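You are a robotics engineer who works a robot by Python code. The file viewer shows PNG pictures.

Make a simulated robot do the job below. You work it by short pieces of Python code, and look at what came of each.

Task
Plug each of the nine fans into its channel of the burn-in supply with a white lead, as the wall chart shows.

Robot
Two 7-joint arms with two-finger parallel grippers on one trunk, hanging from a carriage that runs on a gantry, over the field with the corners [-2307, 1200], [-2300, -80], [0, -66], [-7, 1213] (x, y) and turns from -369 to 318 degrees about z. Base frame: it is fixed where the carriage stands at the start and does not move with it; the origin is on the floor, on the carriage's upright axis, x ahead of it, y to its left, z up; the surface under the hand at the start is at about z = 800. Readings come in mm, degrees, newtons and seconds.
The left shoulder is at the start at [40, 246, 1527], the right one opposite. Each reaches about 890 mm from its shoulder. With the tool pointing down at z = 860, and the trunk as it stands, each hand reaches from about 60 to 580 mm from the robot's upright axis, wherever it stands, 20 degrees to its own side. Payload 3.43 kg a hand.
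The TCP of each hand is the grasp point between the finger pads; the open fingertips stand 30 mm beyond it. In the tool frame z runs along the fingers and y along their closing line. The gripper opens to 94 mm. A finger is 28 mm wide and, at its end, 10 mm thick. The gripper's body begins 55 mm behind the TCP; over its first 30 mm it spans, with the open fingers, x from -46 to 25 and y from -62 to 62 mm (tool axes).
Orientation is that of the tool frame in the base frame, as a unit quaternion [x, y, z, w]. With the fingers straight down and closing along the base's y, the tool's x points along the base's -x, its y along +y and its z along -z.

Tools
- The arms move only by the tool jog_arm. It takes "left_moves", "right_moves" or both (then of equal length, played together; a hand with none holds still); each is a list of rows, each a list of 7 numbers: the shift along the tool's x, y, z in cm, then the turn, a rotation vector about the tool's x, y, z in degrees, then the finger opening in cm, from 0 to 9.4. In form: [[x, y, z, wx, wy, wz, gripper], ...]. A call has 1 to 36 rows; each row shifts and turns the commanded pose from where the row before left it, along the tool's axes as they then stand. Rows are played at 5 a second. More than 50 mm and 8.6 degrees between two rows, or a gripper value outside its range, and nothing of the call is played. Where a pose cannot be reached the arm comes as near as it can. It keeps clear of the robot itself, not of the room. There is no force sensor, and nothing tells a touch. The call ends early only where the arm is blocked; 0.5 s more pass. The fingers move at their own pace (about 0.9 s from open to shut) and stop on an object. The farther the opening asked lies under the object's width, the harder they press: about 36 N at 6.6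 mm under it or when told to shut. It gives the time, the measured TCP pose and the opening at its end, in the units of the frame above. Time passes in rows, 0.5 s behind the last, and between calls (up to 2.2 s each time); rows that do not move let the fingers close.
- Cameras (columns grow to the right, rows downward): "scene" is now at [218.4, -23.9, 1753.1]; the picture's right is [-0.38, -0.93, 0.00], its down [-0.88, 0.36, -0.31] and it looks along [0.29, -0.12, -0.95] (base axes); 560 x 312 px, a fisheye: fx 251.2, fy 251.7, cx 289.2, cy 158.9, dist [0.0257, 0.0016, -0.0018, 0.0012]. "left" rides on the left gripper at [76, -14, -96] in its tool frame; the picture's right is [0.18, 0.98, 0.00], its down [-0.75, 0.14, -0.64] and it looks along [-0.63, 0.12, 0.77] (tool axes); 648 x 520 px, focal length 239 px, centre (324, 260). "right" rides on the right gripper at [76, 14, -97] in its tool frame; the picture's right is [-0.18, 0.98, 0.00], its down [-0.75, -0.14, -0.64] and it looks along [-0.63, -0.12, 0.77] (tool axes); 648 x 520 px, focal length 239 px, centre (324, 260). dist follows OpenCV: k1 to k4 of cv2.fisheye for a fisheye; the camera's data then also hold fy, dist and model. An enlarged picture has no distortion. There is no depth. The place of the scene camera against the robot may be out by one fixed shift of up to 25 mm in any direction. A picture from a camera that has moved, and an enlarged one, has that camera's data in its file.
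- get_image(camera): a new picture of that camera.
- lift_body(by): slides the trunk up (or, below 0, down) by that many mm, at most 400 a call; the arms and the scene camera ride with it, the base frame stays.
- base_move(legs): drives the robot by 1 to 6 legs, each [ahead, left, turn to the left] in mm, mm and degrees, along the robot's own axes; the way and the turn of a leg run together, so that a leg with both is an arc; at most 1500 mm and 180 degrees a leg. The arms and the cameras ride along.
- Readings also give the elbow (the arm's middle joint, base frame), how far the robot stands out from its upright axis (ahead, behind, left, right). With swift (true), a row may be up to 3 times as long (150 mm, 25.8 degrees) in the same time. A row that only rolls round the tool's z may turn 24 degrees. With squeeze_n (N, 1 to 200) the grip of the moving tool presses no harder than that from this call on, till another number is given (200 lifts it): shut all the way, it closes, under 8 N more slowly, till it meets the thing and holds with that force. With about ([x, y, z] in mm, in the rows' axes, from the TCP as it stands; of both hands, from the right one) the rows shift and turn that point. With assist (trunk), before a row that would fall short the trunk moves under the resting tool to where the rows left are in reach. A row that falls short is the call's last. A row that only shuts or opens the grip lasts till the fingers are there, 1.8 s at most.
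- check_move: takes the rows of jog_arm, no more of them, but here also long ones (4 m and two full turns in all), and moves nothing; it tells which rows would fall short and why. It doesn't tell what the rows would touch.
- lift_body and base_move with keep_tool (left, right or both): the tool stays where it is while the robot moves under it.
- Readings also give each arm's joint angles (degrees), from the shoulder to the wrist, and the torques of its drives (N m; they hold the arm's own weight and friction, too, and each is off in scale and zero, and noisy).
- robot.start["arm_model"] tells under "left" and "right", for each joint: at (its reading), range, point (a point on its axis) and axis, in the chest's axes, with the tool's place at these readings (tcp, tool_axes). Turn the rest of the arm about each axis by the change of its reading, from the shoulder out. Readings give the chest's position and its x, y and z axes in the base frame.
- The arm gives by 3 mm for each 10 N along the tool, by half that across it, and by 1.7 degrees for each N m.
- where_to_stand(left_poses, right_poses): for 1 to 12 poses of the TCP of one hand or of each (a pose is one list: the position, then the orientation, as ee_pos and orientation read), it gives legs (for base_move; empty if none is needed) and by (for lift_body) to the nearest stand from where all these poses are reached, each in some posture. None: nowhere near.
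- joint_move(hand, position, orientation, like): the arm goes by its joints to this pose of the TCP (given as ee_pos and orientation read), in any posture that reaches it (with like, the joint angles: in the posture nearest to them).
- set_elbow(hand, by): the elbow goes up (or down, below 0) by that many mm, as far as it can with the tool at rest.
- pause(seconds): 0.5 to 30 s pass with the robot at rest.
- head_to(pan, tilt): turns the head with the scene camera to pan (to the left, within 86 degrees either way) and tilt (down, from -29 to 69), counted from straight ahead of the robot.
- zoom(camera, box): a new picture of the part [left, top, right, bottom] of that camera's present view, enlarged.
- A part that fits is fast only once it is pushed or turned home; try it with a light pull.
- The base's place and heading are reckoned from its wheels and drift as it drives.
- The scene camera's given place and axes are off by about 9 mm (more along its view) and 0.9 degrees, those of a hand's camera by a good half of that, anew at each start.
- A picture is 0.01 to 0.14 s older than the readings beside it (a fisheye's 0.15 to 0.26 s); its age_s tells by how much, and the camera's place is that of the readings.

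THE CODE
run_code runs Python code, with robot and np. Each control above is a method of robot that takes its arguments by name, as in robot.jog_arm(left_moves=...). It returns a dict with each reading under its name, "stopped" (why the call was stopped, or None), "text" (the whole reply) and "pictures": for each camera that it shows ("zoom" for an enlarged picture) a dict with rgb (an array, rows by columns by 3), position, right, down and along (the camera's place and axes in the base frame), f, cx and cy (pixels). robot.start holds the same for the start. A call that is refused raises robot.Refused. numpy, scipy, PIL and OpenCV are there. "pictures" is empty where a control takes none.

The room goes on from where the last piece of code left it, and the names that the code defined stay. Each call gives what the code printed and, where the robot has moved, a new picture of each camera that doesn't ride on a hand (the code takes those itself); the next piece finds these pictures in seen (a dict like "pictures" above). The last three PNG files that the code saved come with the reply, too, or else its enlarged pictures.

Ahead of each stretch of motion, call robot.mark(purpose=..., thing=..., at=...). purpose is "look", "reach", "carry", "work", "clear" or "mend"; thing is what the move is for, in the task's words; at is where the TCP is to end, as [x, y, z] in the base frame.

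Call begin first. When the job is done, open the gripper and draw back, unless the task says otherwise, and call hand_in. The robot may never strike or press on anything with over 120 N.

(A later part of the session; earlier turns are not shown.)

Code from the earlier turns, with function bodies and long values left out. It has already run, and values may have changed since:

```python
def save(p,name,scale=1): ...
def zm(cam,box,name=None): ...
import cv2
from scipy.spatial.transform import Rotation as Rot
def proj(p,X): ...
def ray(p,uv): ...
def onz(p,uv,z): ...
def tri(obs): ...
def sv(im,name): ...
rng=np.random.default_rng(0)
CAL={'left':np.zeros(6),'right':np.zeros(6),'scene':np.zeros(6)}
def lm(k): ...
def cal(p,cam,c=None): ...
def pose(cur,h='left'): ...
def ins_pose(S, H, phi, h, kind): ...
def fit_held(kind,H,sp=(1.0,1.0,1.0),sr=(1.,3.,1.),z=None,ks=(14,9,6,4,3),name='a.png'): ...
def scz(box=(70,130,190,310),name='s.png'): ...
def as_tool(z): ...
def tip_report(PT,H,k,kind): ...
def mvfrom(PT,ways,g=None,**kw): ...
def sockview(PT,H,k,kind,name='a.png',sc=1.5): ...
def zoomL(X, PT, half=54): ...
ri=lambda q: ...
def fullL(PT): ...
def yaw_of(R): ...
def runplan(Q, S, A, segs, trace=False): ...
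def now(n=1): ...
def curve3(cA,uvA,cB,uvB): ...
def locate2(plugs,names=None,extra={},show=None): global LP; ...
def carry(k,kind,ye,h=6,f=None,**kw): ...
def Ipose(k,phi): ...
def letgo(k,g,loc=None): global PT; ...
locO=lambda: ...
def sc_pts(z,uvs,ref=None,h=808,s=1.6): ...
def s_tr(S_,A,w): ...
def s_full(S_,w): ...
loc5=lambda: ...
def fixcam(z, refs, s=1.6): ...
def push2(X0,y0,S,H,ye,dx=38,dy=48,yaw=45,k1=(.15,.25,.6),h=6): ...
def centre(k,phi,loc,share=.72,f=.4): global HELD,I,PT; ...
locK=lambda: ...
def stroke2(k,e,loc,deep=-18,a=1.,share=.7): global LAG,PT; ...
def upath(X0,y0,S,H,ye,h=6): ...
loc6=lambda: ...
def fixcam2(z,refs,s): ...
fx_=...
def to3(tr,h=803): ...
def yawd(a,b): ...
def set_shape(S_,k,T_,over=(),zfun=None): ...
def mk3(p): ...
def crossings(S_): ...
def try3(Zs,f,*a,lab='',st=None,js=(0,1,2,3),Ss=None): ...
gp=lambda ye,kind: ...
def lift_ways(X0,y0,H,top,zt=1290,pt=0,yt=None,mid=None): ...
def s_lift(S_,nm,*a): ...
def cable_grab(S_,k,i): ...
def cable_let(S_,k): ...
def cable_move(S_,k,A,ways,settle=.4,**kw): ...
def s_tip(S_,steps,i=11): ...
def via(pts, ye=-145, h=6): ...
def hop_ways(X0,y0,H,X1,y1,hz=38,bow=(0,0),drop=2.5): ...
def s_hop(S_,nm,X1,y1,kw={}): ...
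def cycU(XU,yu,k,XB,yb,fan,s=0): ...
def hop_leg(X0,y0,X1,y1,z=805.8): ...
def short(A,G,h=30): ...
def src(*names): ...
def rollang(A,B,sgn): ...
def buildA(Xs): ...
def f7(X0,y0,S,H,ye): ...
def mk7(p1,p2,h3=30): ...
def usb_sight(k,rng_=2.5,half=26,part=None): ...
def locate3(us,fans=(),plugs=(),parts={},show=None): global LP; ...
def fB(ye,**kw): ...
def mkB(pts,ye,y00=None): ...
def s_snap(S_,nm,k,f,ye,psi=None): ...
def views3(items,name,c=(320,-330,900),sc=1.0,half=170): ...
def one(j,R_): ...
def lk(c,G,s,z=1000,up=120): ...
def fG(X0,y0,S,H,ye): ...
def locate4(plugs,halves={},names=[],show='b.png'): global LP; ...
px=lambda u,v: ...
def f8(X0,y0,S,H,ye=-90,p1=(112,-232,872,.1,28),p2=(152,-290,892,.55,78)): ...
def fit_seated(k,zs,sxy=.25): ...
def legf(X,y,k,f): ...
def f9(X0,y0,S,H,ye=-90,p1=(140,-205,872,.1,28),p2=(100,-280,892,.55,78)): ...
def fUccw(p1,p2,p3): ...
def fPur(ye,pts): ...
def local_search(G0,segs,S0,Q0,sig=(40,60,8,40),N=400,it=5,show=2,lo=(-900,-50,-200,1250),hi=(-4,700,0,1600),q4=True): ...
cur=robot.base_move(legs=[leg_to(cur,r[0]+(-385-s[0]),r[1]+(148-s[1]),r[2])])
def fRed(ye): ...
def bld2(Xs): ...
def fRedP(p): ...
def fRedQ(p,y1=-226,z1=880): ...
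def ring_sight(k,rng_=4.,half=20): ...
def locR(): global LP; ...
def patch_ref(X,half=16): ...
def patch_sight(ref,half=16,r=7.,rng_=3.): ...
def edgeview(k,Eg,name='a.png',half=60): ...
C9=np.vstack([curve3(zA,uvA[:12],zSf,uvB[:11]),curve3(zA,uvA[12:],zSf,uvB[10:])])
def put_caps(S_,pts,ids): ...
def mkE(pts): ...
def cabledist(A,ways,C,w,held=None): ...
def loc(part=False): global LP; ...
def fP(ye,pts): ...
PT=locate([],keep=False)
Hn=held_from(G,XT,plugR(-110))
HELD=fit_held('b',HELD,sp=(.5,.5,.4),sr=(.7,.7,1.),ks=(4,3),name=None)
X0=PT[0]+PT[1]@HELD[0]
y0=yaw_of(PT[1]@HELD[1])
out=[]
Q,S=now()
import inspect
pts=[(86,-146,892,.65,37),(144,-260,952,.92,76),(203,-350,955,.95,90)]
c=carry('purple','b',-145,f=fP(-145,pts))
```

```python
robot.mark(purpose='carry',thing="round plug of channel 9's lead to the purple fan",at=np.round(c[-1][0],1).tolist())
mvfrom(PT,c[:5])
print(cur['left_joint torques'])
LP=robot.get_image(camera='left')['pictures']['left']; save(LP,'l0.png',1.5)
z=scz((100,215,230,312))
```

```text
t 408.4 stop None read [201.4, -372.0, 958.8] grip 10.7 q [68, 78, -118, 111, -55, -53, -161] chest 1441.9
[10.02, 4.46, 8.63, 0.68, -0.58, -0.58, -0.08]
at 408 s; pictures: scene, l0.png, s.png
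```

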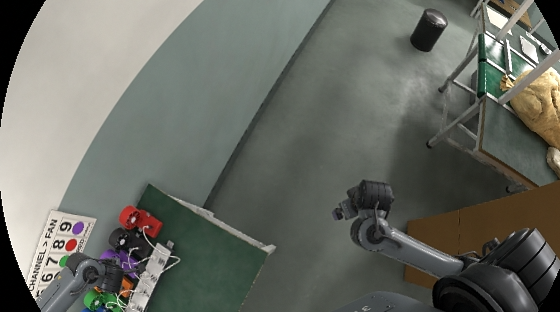

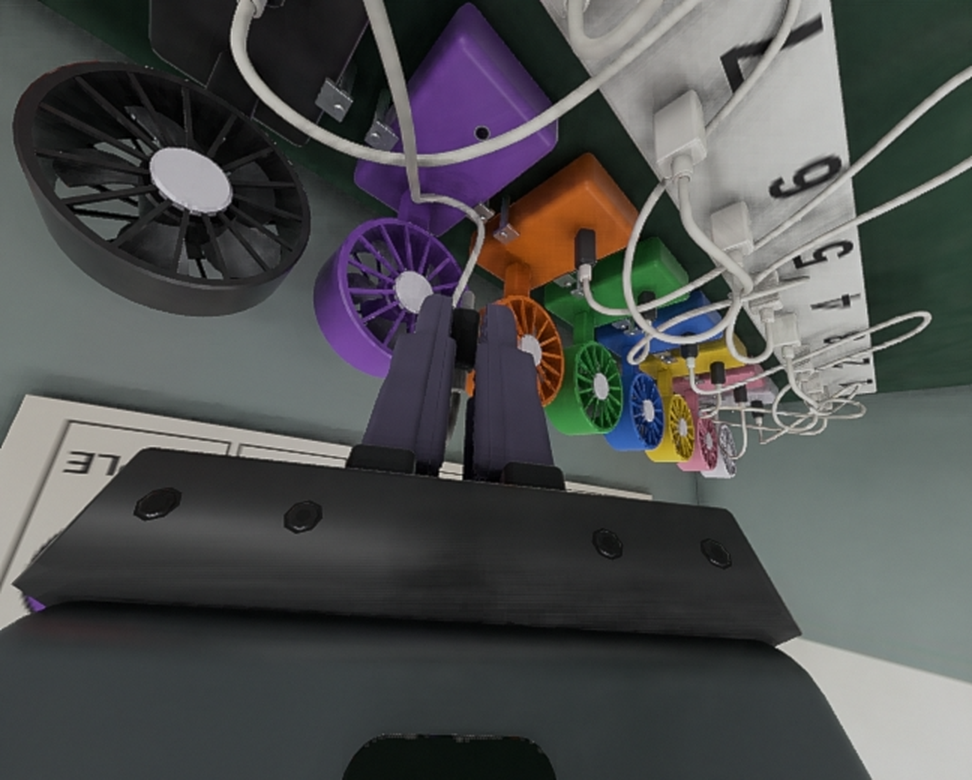

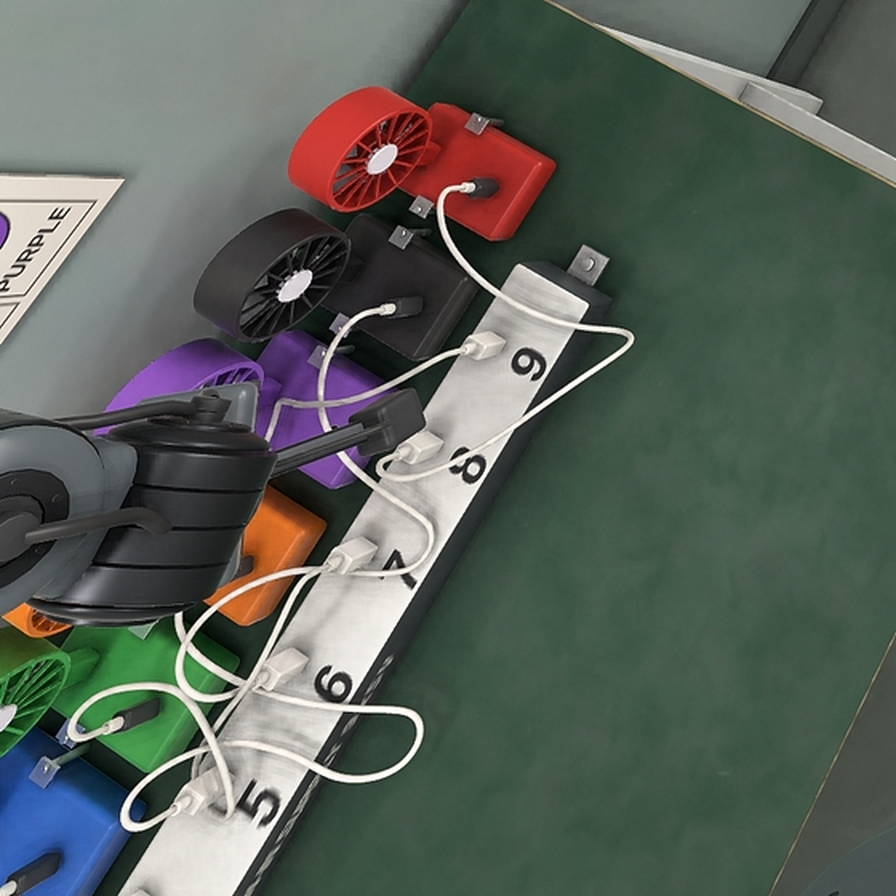

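```python
z1=zm('left',[220,60,400,240]); save(z1,'a.png',1.5)
z2=zm('left',[270,180,370,300]); save(z2,'b.png',1.5)
z3=scz((105,245,165,290),'s.png')
```

```text
at 408 s; pictures: a.png, b.png, s.png
```

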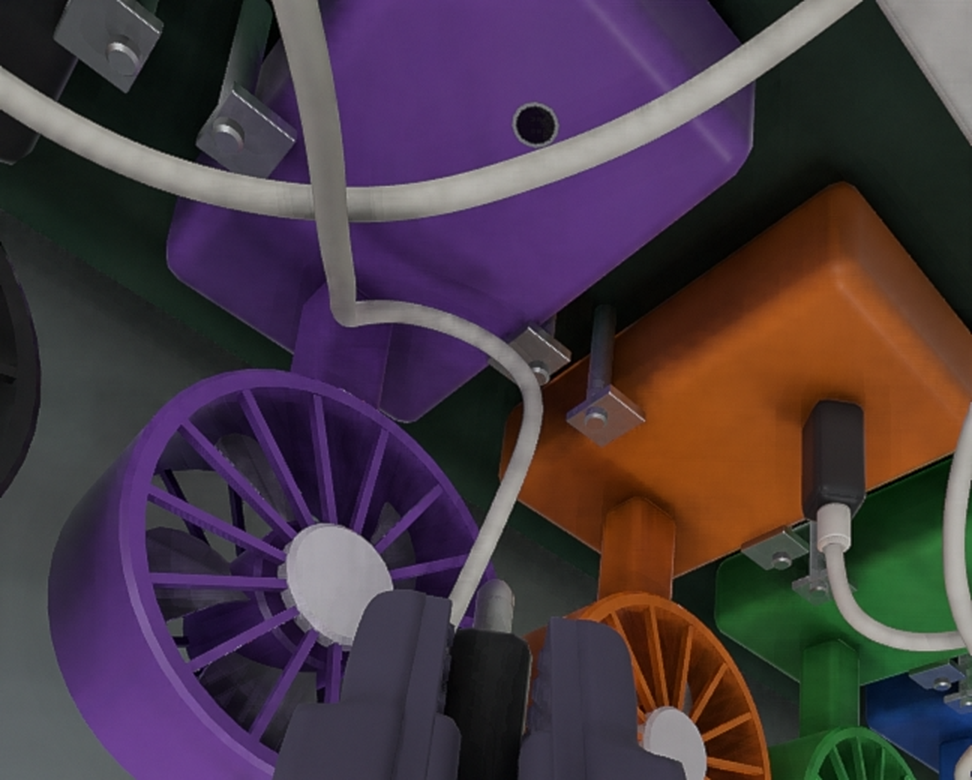

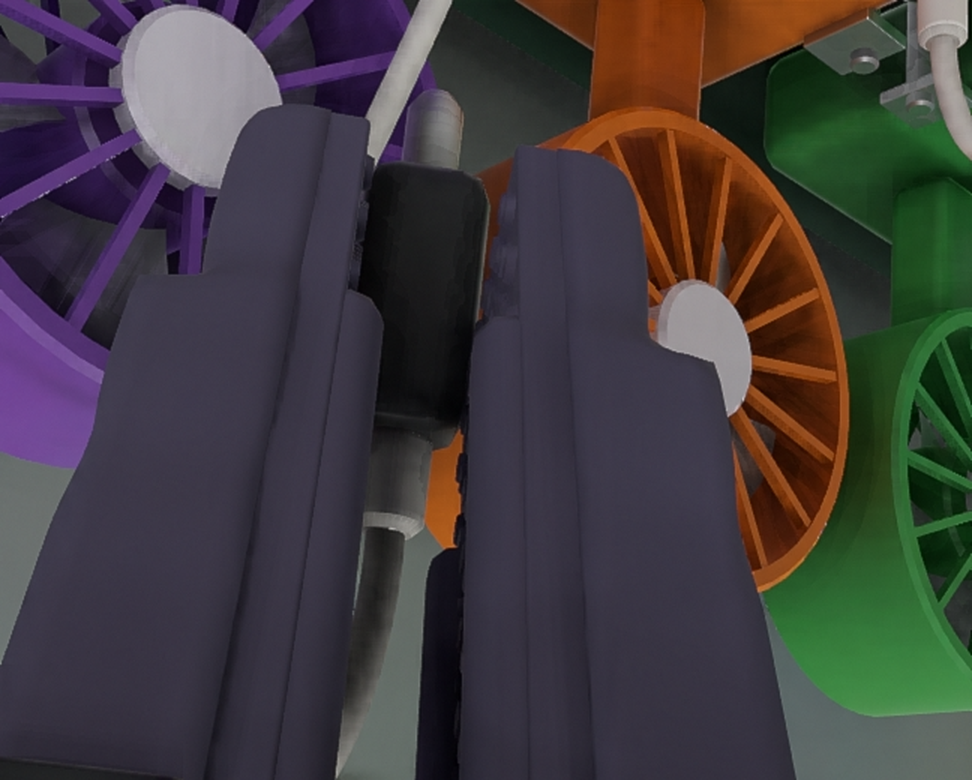

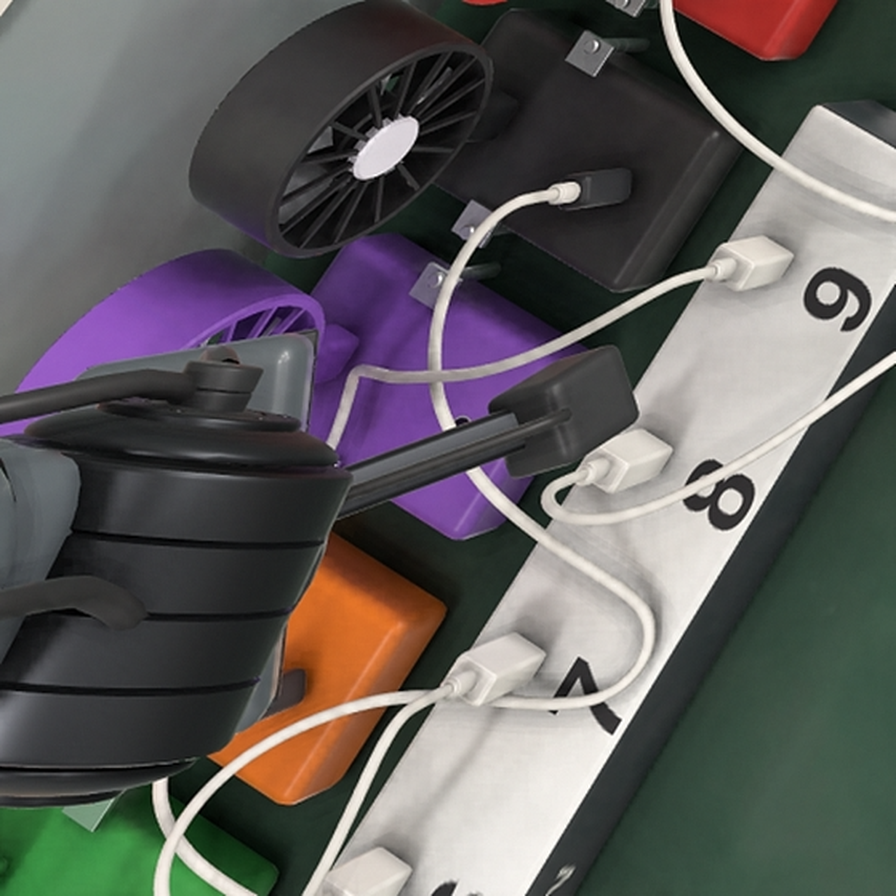

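```python
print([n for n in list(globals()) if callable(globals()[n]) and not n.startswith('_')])
try:
    PT85=locate2(['orange','u7','u6'],names=['purple'],show='b.png'); print(PT85[0], pose(cur)[0])
    tip_report(PT85,HELD,'purple','b')
except Exception as ex:
    import traceback; traceback.print_exc()
```

```text
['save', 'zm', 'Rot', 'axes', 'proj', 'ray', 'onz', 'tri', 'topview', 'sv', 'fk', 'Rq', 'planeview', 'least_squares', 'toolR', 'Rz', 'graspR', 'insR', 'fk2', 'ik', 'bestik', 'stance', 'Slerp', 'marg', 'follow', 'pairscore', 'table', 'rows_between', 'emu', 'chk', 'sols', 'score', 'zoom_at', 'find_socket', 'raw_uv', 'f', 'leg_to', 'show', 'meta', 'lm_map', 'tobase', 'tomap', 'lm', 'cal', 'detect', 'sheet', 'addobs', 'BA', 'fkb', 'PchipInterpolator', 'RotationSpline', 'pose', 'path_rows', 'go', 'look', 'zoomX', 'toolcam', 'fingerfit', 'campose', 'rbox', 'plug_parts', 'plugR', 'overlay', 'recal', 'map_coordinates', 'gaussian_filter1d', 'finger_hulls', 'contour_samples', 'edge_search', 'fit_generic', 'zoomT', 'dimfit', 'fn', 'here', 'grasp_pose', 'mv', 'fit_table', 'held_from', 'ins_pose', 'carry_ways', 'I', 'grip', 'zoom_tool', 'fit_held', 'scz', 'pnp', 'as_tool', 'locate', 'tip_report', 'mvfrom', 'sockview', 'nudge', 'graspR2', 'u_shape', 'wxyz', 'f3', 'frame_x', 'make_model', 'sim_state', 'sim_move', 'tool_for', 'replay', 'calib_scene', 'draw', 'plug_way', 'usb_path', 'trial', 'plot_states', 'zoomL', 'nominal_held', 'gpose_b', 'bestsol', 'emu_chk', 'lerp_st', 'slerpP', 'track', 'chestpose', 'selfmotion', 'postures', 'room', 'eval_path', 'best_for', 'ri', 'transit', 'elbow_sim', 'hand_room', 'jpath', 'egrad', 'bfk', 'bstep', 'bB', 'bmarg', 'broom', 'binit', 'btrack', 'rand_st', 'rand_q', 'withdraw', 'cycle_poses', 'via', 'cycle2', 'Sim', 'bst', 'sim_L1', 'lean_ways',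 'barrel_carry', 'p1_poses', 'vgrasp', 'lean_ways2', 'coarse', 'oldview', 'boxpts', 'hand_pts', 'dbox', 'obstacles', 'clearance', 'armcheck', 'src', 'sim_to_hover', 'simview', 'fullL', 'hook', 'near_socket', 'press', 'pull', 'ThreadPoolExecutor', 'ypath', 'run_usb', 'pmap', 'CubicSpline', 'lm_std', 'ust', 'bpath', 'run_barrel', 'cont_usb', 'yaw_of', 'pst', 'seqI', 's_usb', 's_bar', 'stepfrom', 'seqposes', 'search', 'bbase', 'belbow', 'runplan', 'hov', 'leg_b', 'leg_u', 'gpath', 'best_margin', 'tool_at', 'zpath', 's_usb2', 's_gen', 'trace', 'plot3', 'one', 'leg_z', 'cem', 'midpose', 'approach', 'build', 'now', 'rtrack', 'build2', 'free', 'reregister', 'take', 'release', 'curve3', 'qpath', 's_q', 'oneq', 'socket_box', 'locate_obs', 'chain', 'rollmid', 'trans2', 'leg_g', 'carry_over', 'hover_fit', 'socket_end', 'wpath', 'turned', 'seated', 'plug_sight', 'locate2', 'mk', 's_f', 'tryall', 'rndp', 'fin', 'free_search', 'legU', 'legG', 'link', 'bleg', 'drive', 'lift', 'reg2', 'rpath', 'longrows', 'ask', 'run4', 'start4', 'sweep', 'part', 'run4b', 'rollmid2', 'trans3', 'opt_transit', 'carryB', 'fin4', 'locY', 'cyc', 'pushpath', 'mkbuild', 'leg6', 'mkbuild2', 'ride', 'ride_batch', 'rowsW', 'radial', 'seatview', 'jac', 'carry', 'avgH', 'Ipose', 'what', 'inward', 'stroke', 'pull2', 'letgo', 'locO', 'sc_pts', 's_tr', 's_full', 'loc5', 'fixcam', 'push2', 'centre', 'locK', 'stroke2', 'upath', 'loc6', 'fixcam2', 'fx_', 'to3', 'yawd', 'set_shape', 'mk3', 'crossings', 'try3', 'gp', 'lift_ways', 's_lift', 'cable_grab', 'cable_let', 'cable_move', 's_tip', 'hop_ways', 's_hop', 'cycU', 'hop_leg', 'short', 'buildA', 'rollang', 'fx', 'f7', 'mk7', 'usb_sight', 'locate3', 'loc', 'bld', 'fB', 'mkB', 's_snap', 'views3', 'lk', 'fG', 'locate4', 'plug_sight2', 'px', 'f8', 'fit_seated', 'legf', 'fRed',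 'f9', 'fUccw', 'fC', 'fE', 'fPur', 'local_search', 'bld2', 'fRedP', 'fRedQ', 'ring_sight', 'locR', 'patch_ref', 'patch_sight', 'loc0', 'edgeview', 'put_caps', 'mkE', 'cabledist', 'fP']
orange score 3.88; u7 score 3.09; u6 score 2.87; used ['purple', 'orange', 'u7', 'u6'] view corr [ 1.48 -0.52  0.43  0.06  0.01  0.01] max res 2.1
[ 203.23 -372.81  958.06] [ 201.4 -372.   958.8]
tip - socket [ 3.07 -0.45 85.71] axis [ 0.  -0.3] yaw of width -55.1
at 408 s; pictures: b.png
```

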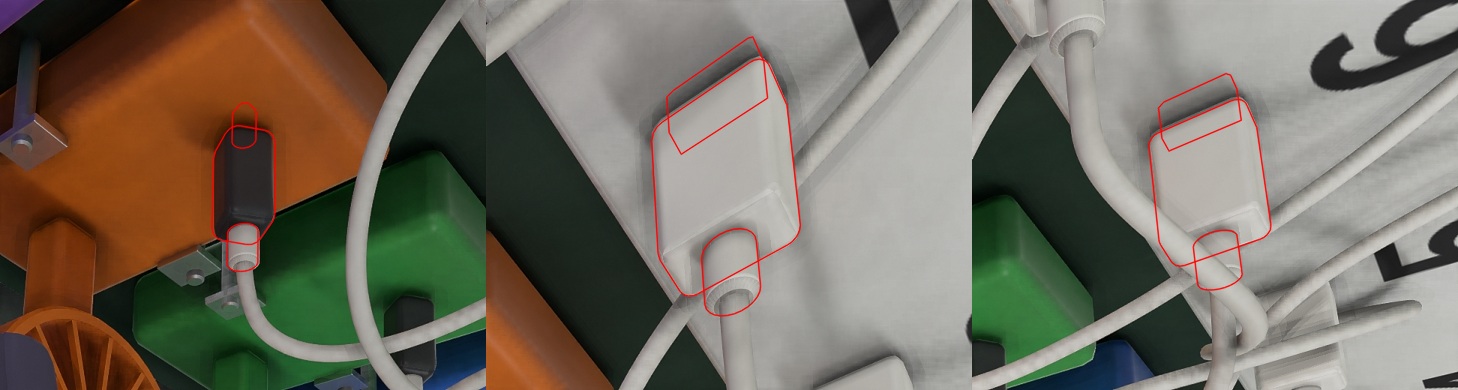

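```python
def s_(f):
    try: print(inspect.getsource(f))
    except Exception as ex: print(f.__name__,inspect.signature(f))
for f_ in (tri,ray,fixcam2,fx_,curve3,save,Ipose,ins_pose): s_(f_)
print(z1['rgb'].shape,z3['rgb'].shape, CAL.keys())
```

```text
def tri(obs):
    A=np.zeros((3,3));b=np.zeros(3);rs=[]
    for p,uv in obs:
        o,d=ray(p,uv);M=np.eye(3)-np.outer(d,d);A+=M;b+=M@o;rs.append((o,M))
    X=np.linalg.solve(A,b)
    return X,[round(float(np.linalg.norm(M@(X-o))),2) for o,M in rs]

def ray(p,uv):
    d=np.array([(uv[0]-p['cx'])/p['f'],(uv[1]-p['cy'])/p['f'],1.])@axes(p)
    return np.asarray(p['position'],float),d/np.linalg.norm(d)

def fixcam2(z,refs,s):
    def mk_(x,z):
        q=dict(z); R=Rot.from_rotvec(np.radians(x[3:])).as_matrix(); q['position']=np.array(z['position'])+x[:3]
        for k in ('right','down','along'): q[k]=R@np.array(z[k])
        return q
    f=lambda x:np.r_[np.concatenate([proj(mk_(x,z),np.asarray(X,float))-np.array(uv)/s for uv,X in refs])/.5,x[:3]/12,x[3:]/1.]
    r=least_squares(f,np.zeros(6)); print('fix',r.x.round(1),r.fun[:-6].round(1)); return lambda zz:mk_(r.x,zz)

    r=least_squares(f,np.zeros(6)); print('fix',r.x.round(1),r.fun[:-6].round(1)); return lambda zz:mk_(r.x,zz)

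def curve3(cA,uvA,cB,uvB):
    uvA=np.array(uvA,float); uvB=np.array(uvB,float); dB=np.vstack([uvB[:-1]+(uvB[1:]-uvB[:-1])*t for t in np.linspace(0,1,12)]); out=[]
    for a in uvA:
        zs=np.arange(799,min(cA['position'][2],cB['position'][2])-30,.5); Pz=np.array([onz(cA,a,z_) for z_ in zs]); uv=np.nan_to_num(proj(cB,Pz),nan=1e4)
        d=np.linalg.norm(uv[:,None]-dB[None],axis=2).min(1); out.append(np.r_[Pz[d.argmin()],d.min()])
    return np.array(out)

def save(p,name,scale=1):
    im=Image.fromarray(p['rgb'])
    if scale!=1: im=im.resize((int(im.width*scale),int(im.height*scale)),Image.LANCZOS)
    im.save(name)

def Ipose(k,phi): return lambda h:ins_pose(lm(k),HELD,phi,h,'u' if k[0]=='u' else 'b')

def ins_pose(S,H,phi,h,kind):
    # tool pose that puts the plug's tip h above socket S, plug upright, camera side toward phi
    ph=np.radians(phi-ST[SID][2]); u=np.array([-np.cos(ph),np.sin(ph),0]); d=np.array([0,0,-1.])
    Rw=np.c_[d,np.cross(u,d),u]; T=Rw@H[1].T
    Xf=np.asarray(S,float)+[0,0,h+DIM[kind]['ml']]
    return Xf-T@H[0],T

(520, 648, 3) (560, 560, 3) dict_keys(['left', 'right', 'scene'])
at 408 s; pictures: none, as the robot has not moved
```

```python
c3=cal(z3,'scene')
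refs=[((462,422),lm('purple')),((617,186),lm('black')+[0,0,0]),((775,258),lm('u9')),((655,455),lm('u8')),((525,655),lm('u7'))]
for uv,X in refs: print(uv,(proj(c3,X)*1.6).round(0))
fxx=fixcam2(c3,refs,1.6); cS=fxx(c3)
# hand zoom with located pose
def handcam(zr,PTx):
    q=as_tool(zr); z=dict(q); z['position']=PTx[0]+PTx[1]@q['position']
    for k in ('right','down','along'): z[k]=PTx[1]@q[k]
    return z
cH=handcam(z1,PT85)
print('purple in hand zoom',proj(cH,lm('purple'))*1.5)
print('kink',tri([(cH,np.array([347,315])/1.5),(cS,np.array([357,372])/1.6)]))
l9S=np.array([(715,272),(660,295),(600,325),(540,352),(490,370),(440,377),(400,377),(357,372),(345,405),(332,440)])/1.6
l9H=np.array([(293,0),(315,80),(326,160),(335,240),(347,315),(400,315),(460,332)])/1.5
print(curve3(cH,l9H,cS,l9S).round(1))
l6S=np.array([(550,195),(510,208),(470,245),(445,295),(435,360),(445,425),(480,482),(520,522),(580,565),(635,600)])/1.6
l6H=np.array([(0,85),(100,150),(200,188),(330,205),(450,192),(560,160),(700,100),(840,5)])/1.5
print(curve3(cH,l6H,cS,l6S).round(1))
print(lm('purple'))
```

```text
(462, 422) [463. 404.]
(617, 186) [621. 163.]
(775, 258) [773. 235.]
(655, 455) [653. 427.]
(525, 655) [525. 631.]
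fix [-22.8 -27.6   0.9   1.2  -0.9   0.6] [-0.8  3.6  2.5 -2.4 -0.7  1.9 -2.2 -3.3  1.1  0.1]
purple in hand zoom [535.7  125.58]
kink (array([ 198.81, -416.46,  861.17]), [0.79, 0.79])
[[ 158.3 -354.2  897.     1.4]
 [ 164.  -360.7  894.5    0.8]
 [ 169.9 -368.8  892.5    0.5]
 [ 178.4 -382.1  886.5    0.5]
 [ 194.5 -408.8  868.5    0.3]
 [ 211.9 -424.1  845.5    0.2]
 [ 225.3 -424.3  839.5    0.3]]
[[ 143.3 -395.3  884.     0.5]
 [ 153.6 -391.7  887.     0.1]
 [ 162.6 -383.7  891.     0.3]
 [ 176.  -379.7  885.     0.3]
 [ 188.  -373.3  877.5    1. ]
 [ 196.6 -363.   873.     1. ]
 [ 204.3 -347.5  869.5    0.1]
 [ 214.4 -335.1  855.5    0.8]]
[ 213.57 -392.02  826.  ]
at 408 s; pictures: none, as the robot has not moved
```

```python
I=Ipose('purple',55)
print(I(36)[0],c[5][0],I(6)[0],c[6][0])
frm=((PT85[0]+pose(cur)[0])/2+ (PT85[0]-pose(cur)[0])*.25,pose(cur)[1])
mvfrom(frm,[I(45),I(22)])
LP=robot.get_image(camera='left')['pictures']['left']; save(LP,'l0.png',1.5)
z1=zm('left',[240,120,400,260]); save(z1,'a.png',1.5)
z3=scz((105,245,165,290),'s.png')
```

```text
[ 200.11 -372.59  908.43] [ 200.2  -372.54  908.44] [ 200.11 -372.59  878.43] [ 200.2  -372.54  878.44]
t 409.3 stop None read [197.4, -372.3, 893.9] grip 10.7 q [64, 68, -124, 100, -44, -51, -163] chest 1442.0
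at 409 s; pictures: scene, l0.png, a.png, s.png
```

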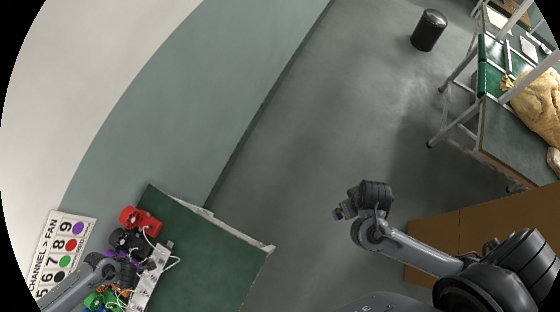

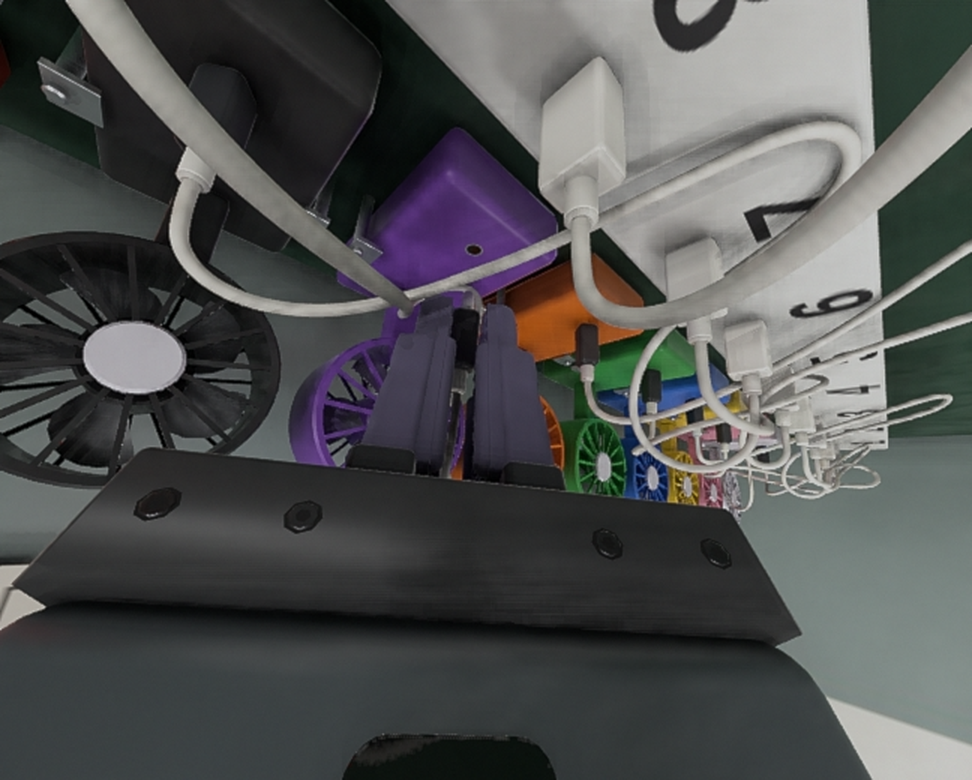

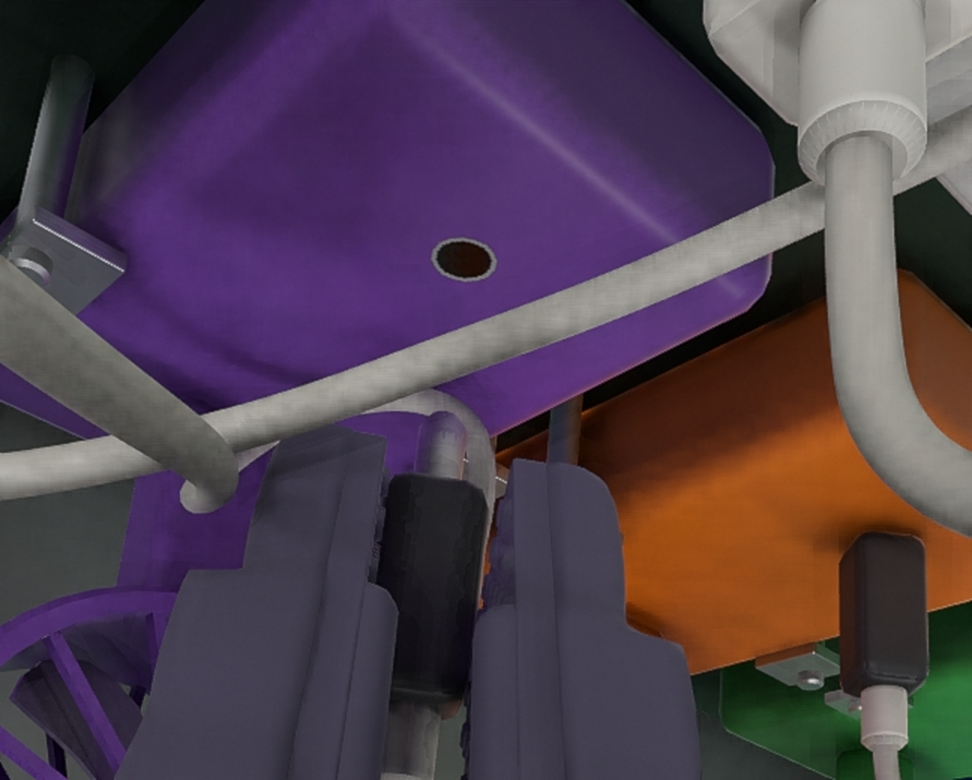

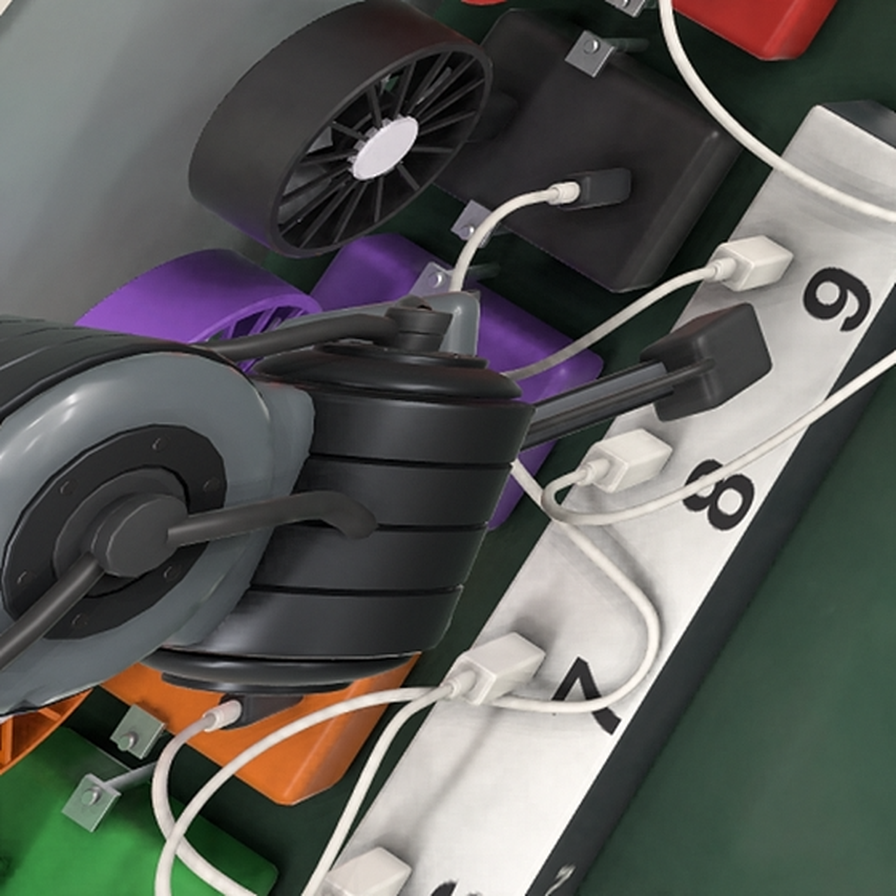

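```python
PT=locate2(['orange','u8','green'],names=['purple'],show='b.png'); print(PT[0], pose(cur)[0])
tip_report(PT,HELD,'purple','b')
H2=fit_held('b',HELD,sr=(1.,1.,1.),ks=(8,6,4,3))
tip_report(PT,H2,'purple','b')
print(HELD[0],H2[0])
```

```text
orange score 3.93; u8 score 2.7; green score 3.78; used ['purple', 'orange', 'u8', 'green'] view corr [ 1.09  1.32  0.89  0.05  0.05 -0.07] max res 2.3
[ 199.77 -373.01  893.91] [ 197.4 -372.3  893.9]
tip - socket [-0.37 -0.38 21.46] axis [0.  0.1] yaw of width -55.1
held shift(d,w,u) [ 0.29 -0.24 -0.29] turn [-1.16 -1.42 -1.01] sd [0.29 0.04 0.49 0.97 0.43 0.28] med 0.39 n 60 X [ 1.01 -0.21 44.36] tilt 54.6
tip - socket [-0.01 -0.19 21.17] axis [0.  1.8] yaw of width -54.0
[ 1.09 -0.45 43.96] [ 1.01 -0.21 44.36]
at 409 s; pictures: b.png, a.png
```

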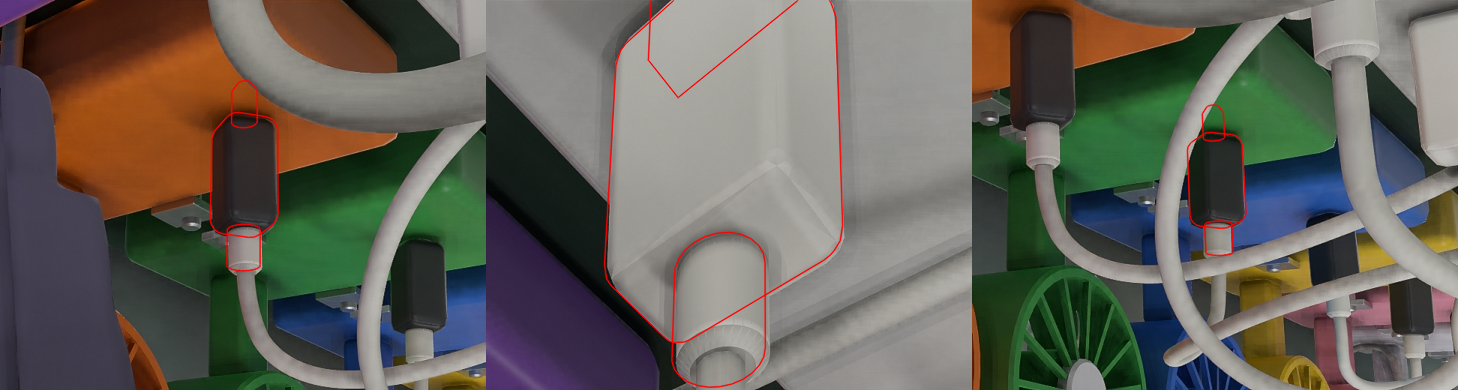

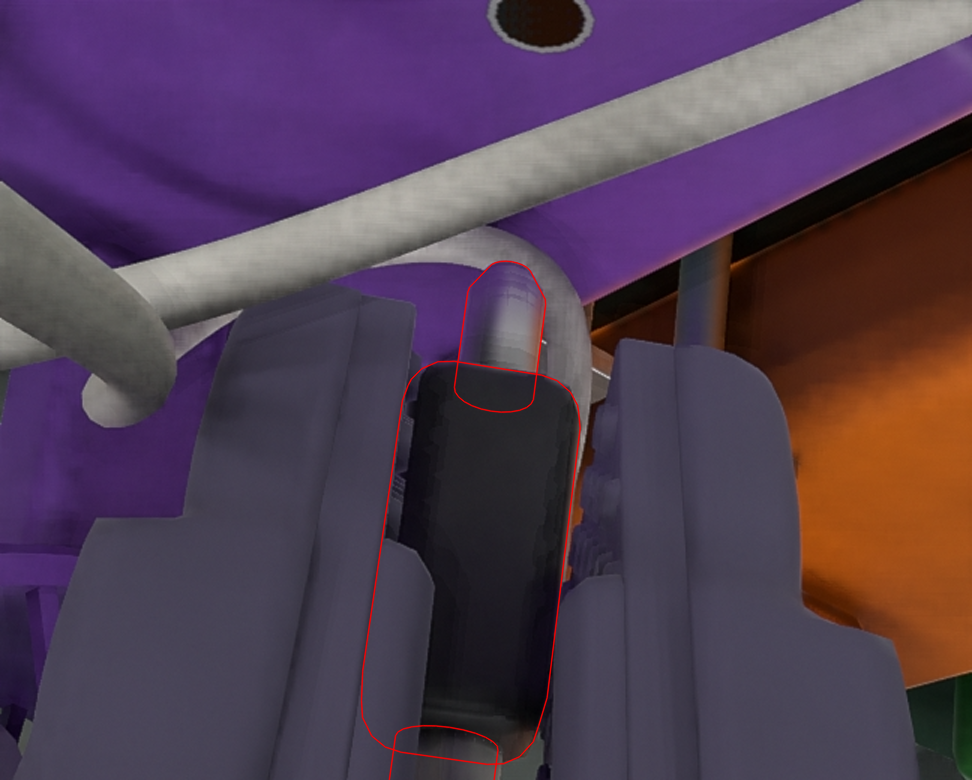

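```python
def locP():
    return locate2(['orange','u8','green','u7'],names=[],show='b.png')
P22=PT; off22=PT[0]-pose(cur)[0]
print('without ring',locP()[0],'with',PT[0])
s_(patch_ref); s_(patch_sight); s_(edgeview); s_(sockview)
```

```text
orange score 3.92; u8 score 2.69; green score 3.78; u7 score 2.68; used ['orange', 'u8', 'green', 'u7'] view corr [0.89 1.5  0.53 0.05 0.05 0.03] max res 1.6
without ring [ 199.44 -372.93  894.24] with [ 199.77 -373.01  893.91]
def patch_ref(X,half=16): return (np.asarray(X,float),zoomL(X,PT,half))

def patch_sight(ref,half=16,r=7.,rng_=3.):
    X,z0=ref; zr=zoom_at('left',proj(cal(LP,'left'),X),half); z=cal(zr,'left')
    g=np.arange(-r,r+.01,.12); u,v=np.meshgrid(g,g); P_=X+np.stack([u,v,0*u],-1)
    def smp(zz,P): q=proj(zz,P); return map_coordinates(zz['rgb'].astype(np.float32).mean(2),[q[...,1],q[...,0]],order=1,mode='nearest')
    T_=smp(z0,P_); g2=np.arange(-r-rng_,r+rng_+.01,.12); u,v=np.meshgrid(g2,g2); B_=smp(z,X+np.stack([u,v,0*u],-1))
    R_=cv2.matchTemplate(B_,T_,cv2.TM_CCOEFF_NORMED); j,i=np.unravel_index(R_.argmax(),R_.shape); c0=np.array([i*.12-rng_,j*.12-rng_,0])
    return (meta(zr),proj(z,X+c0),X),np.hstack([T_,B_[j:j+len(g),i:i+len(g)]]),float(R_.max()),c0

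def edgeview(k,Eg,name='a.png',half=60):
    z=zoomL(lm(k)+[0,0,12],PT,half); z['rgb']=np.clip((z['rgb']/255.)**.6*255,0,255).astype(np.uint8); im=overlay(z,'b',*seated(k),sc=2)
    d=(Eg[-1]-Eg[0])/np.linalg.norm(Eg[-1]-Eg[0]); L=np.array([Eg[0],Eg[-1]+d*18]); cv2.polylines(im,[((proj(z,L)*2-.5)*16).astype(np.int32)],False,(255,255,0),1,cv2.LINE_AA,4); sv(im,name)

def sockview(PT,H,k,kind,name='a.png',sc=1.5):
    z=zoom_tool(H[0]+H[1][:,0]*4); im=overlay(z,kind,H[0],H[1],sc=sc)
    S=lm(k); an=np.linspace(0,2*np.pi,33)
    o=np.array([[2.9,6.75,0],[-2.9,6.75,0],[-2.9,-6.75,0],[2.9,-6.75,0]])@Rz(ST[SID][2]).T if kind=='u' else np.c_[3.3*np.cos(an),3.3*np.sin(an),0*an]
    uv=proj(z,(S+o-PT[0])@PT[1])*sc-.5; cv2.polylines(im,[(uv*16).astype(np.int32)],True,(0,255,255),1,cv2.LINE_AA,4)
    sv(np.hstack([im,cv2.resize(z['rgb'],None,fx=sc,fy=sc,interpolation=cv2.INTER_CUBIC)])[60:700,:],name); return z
at 409 s; pictures: b.png
```

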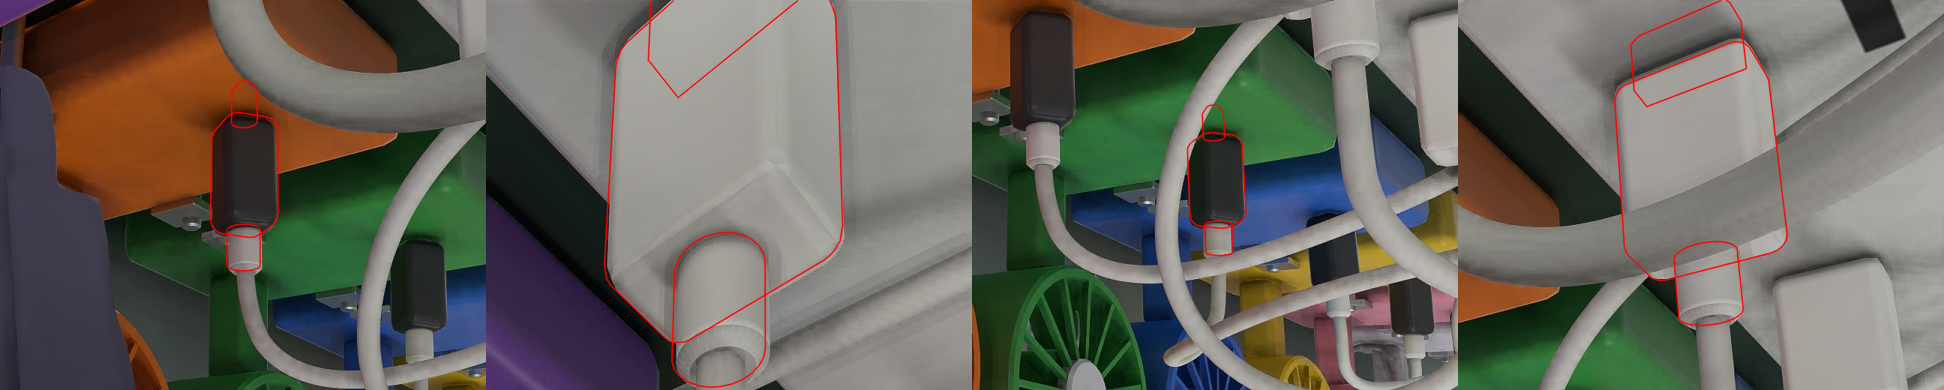

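```python
PT=P22
def locP():
    return locate2(['orange','u8','u7'],names=[],show='b.png')
e=centre('purple',55,locP,share=.72,f=.4)
print(PT[0]-pose(cur)[0]); save(LP,'l0.png',1.5)
```

```text
tip - socket [-0.23 -0.31 21.34] axis [0.  0.8] yaw of width -54.7
t 410.8 stop None read [198.6, -370.9, 872.1] grip 10.7 q [61, 66, -124, 97, -40, -52, -163] chest 1442.0
orange score 2.14; u8 score 2.89; u7 score 3.51; used ['orange', 'u8', 'u7'] view corr [0.72 0.27 0.61 0.06 0.11 0.  ] max res 1.1
tip - socket [-0.99 -0.07  0.91] axis [-0.2 -0.4] yaw of width -54.8
[ 0.66 -0.88  1.03]
at 411 s; pictures: scene, b.png, a.png, l0.png
```

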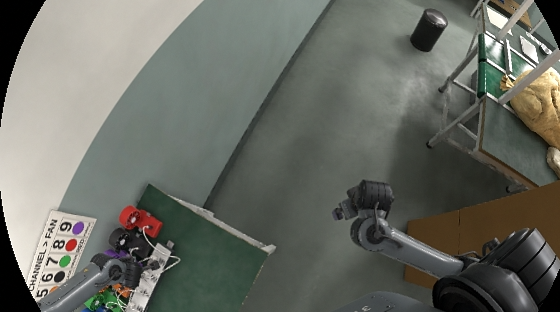

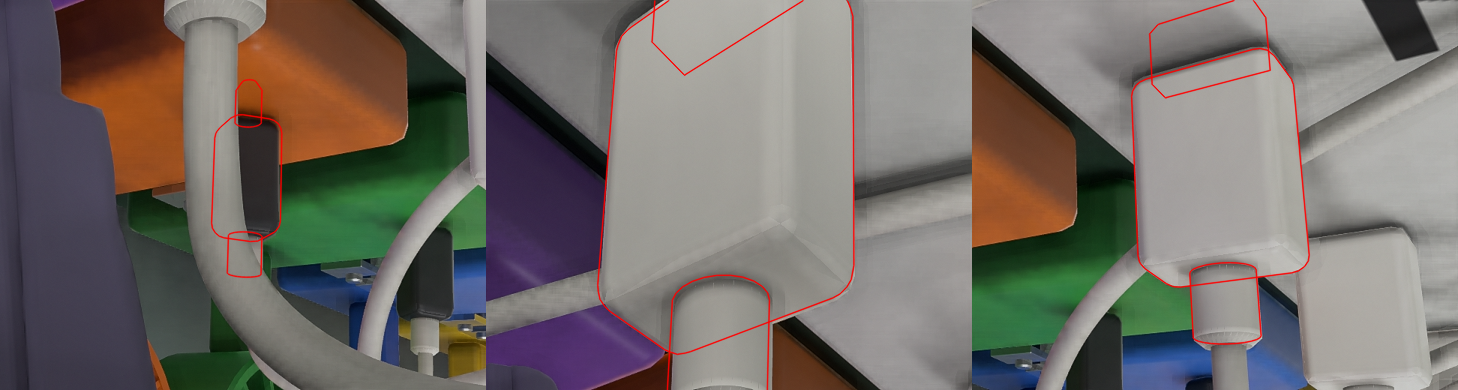

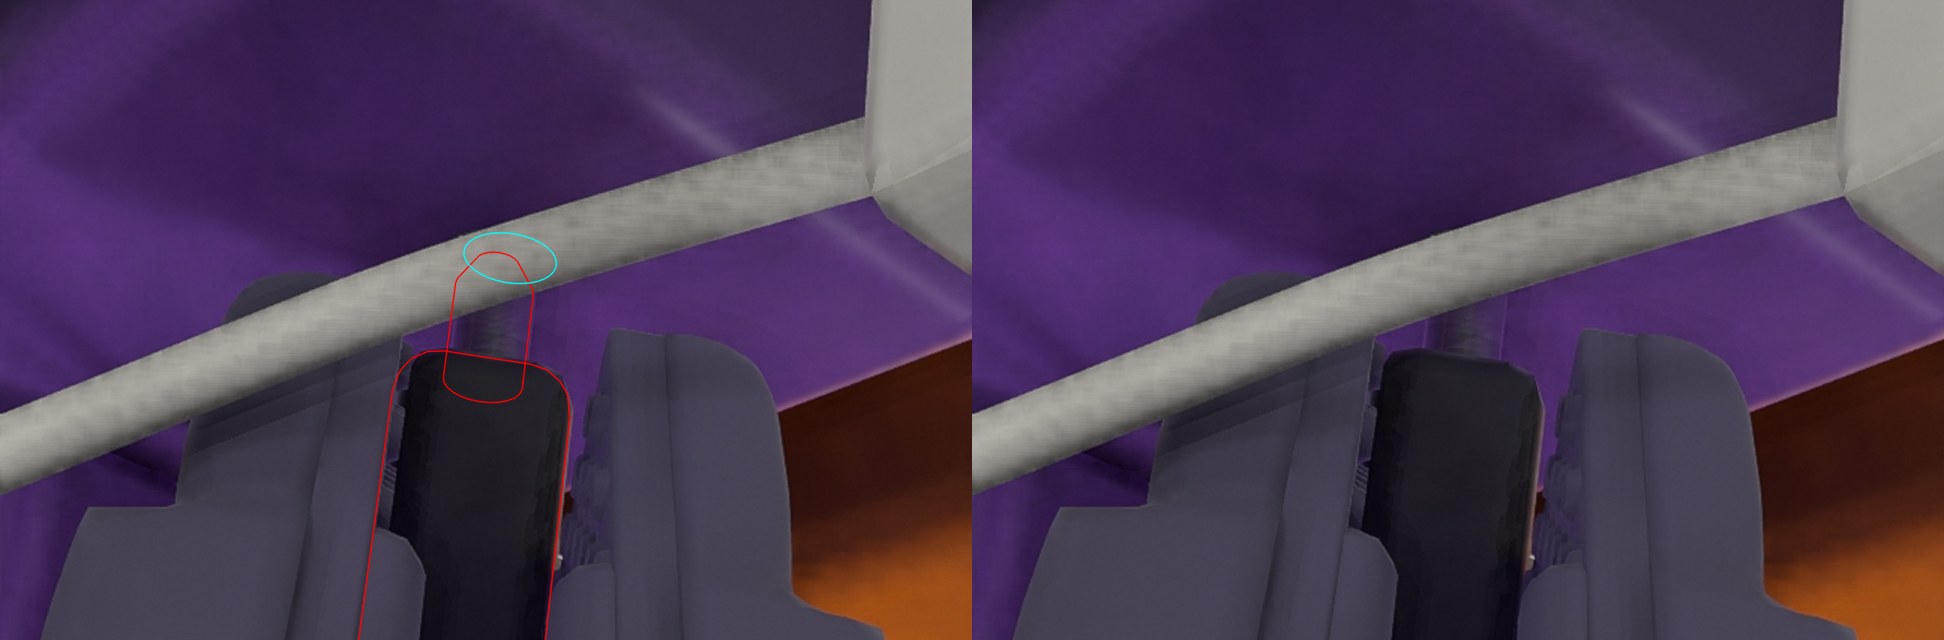

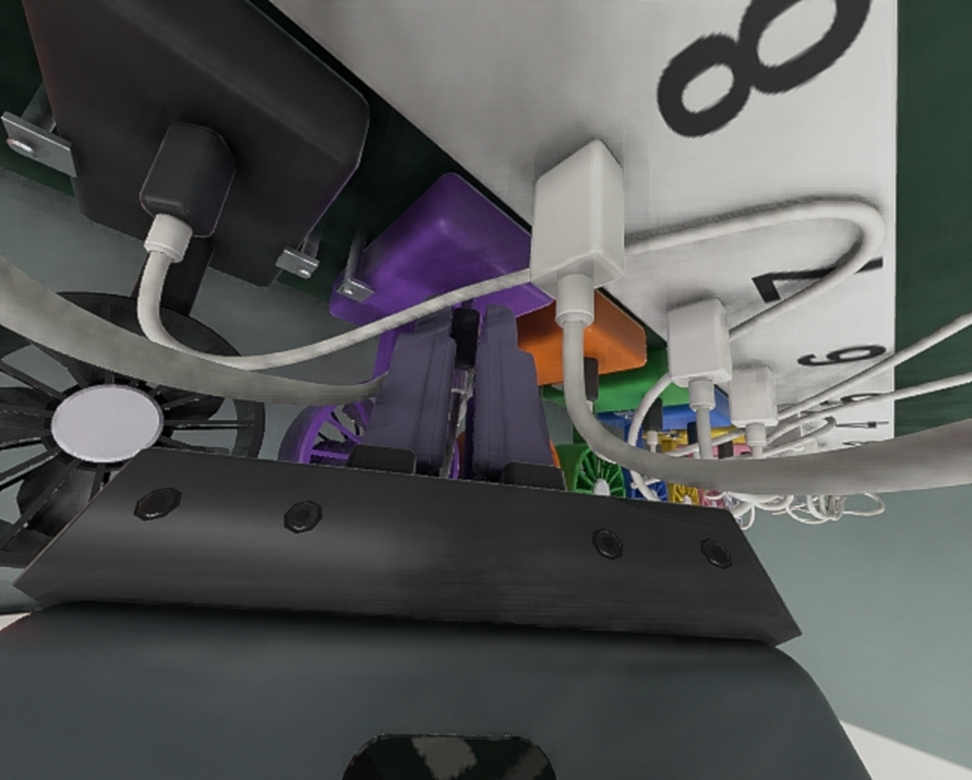

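```python
for pl in (['black','u8','u7'],['black','u8','u7','orange'],['black','u8','u7','u6']):
    P_=locate2(pl,names=[],show='b.png'); tip_report(P_,HELD,'purple','b')
PT=locate2(['black','u8','u7','orange'],names=[],show='b.png')
# compare the fan's outline with the view taken at 22 mm
cz=handcam(z1,P22)
Eg=[onz(cz,np.array(uv)/1.5,826) for uv in ((480,432),(600,378),(740,314))]
print(np.round(Eg,1))
zz=zoomL(lm('purple')+[0,0,4],PT,70); zz['rgb']=np.clip((zz['rgb']/255.)**.6*255,0,255).astype(np.uint8)
im=cv2.resize(zz['rgb'],None,fx=2,fy=2,interpolation=cv2.INTER_CUBIC)
for X in Eg: cv2.circle(im,tuple((proj(zz,X)*2).astype(int).tolist()),3,(255,255,0),1)
an=np.linspace(0,2*np.pi,33); cv2.polylines(im,[((proj(zz,lm('purple')+np.c_[3.8*np.cos(an),3.8*np.sin(an),0*an])*2-.5)*16).astype(np.int32)],True,(0,255,255),1,cv2.LINE_AA,4)
sv(im,'a.png')
```

```text
black score 3.6; u8 score 2.9; u7 score 3.52; used ['black', 'u8', 'u7'] view corr [ 0.93  0.08  1.54  0.01 -0.02  0.02] max res 0.3
tip - socket [-0.1  -0.32  0.3 ] axis [-0.3 -0.4] yaw of width -54.7
black score 3.6; u8 score 2.89; u7 score 3.5; orange score 2.14; used ['black', 'u8', 'u7', 'orange'] view corr [ 1.03 -0.04  1.52  0.13  0.09 -0.01] max res 1.5
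tip - socket [-0.14 -0.49  0.48] axis [-0.2 -0.4] yaw of width -54.8
black score 3.6; u8 score 2.91; u7 score 3.48; u6 score 3.16; used ['black', 'u8', 'u7', 'u6'] view corr [ 0.96  0.08  1.59 -0.   -0.01  0.04] max res 0.3
tip - socket [-0.1  -0.34  0.26] axis [-0.3 -0.4] yaw of width -54.7
black score 3.6; u8 score 2.91; u7 score 3.49; orange score 2.14; used ['black', 'u8', 'u7', 'orange'] view corr [ 1.03 -0.03  1.52  0.12  0.08 -0.01] max res 1.4
[[ 240.3 -418.5  826. ]
 [ 241.4 -395.8  826. ]
 [ 242.2 -373.4  826. ]]
at 411 s; pictures: b.png, a.png
```

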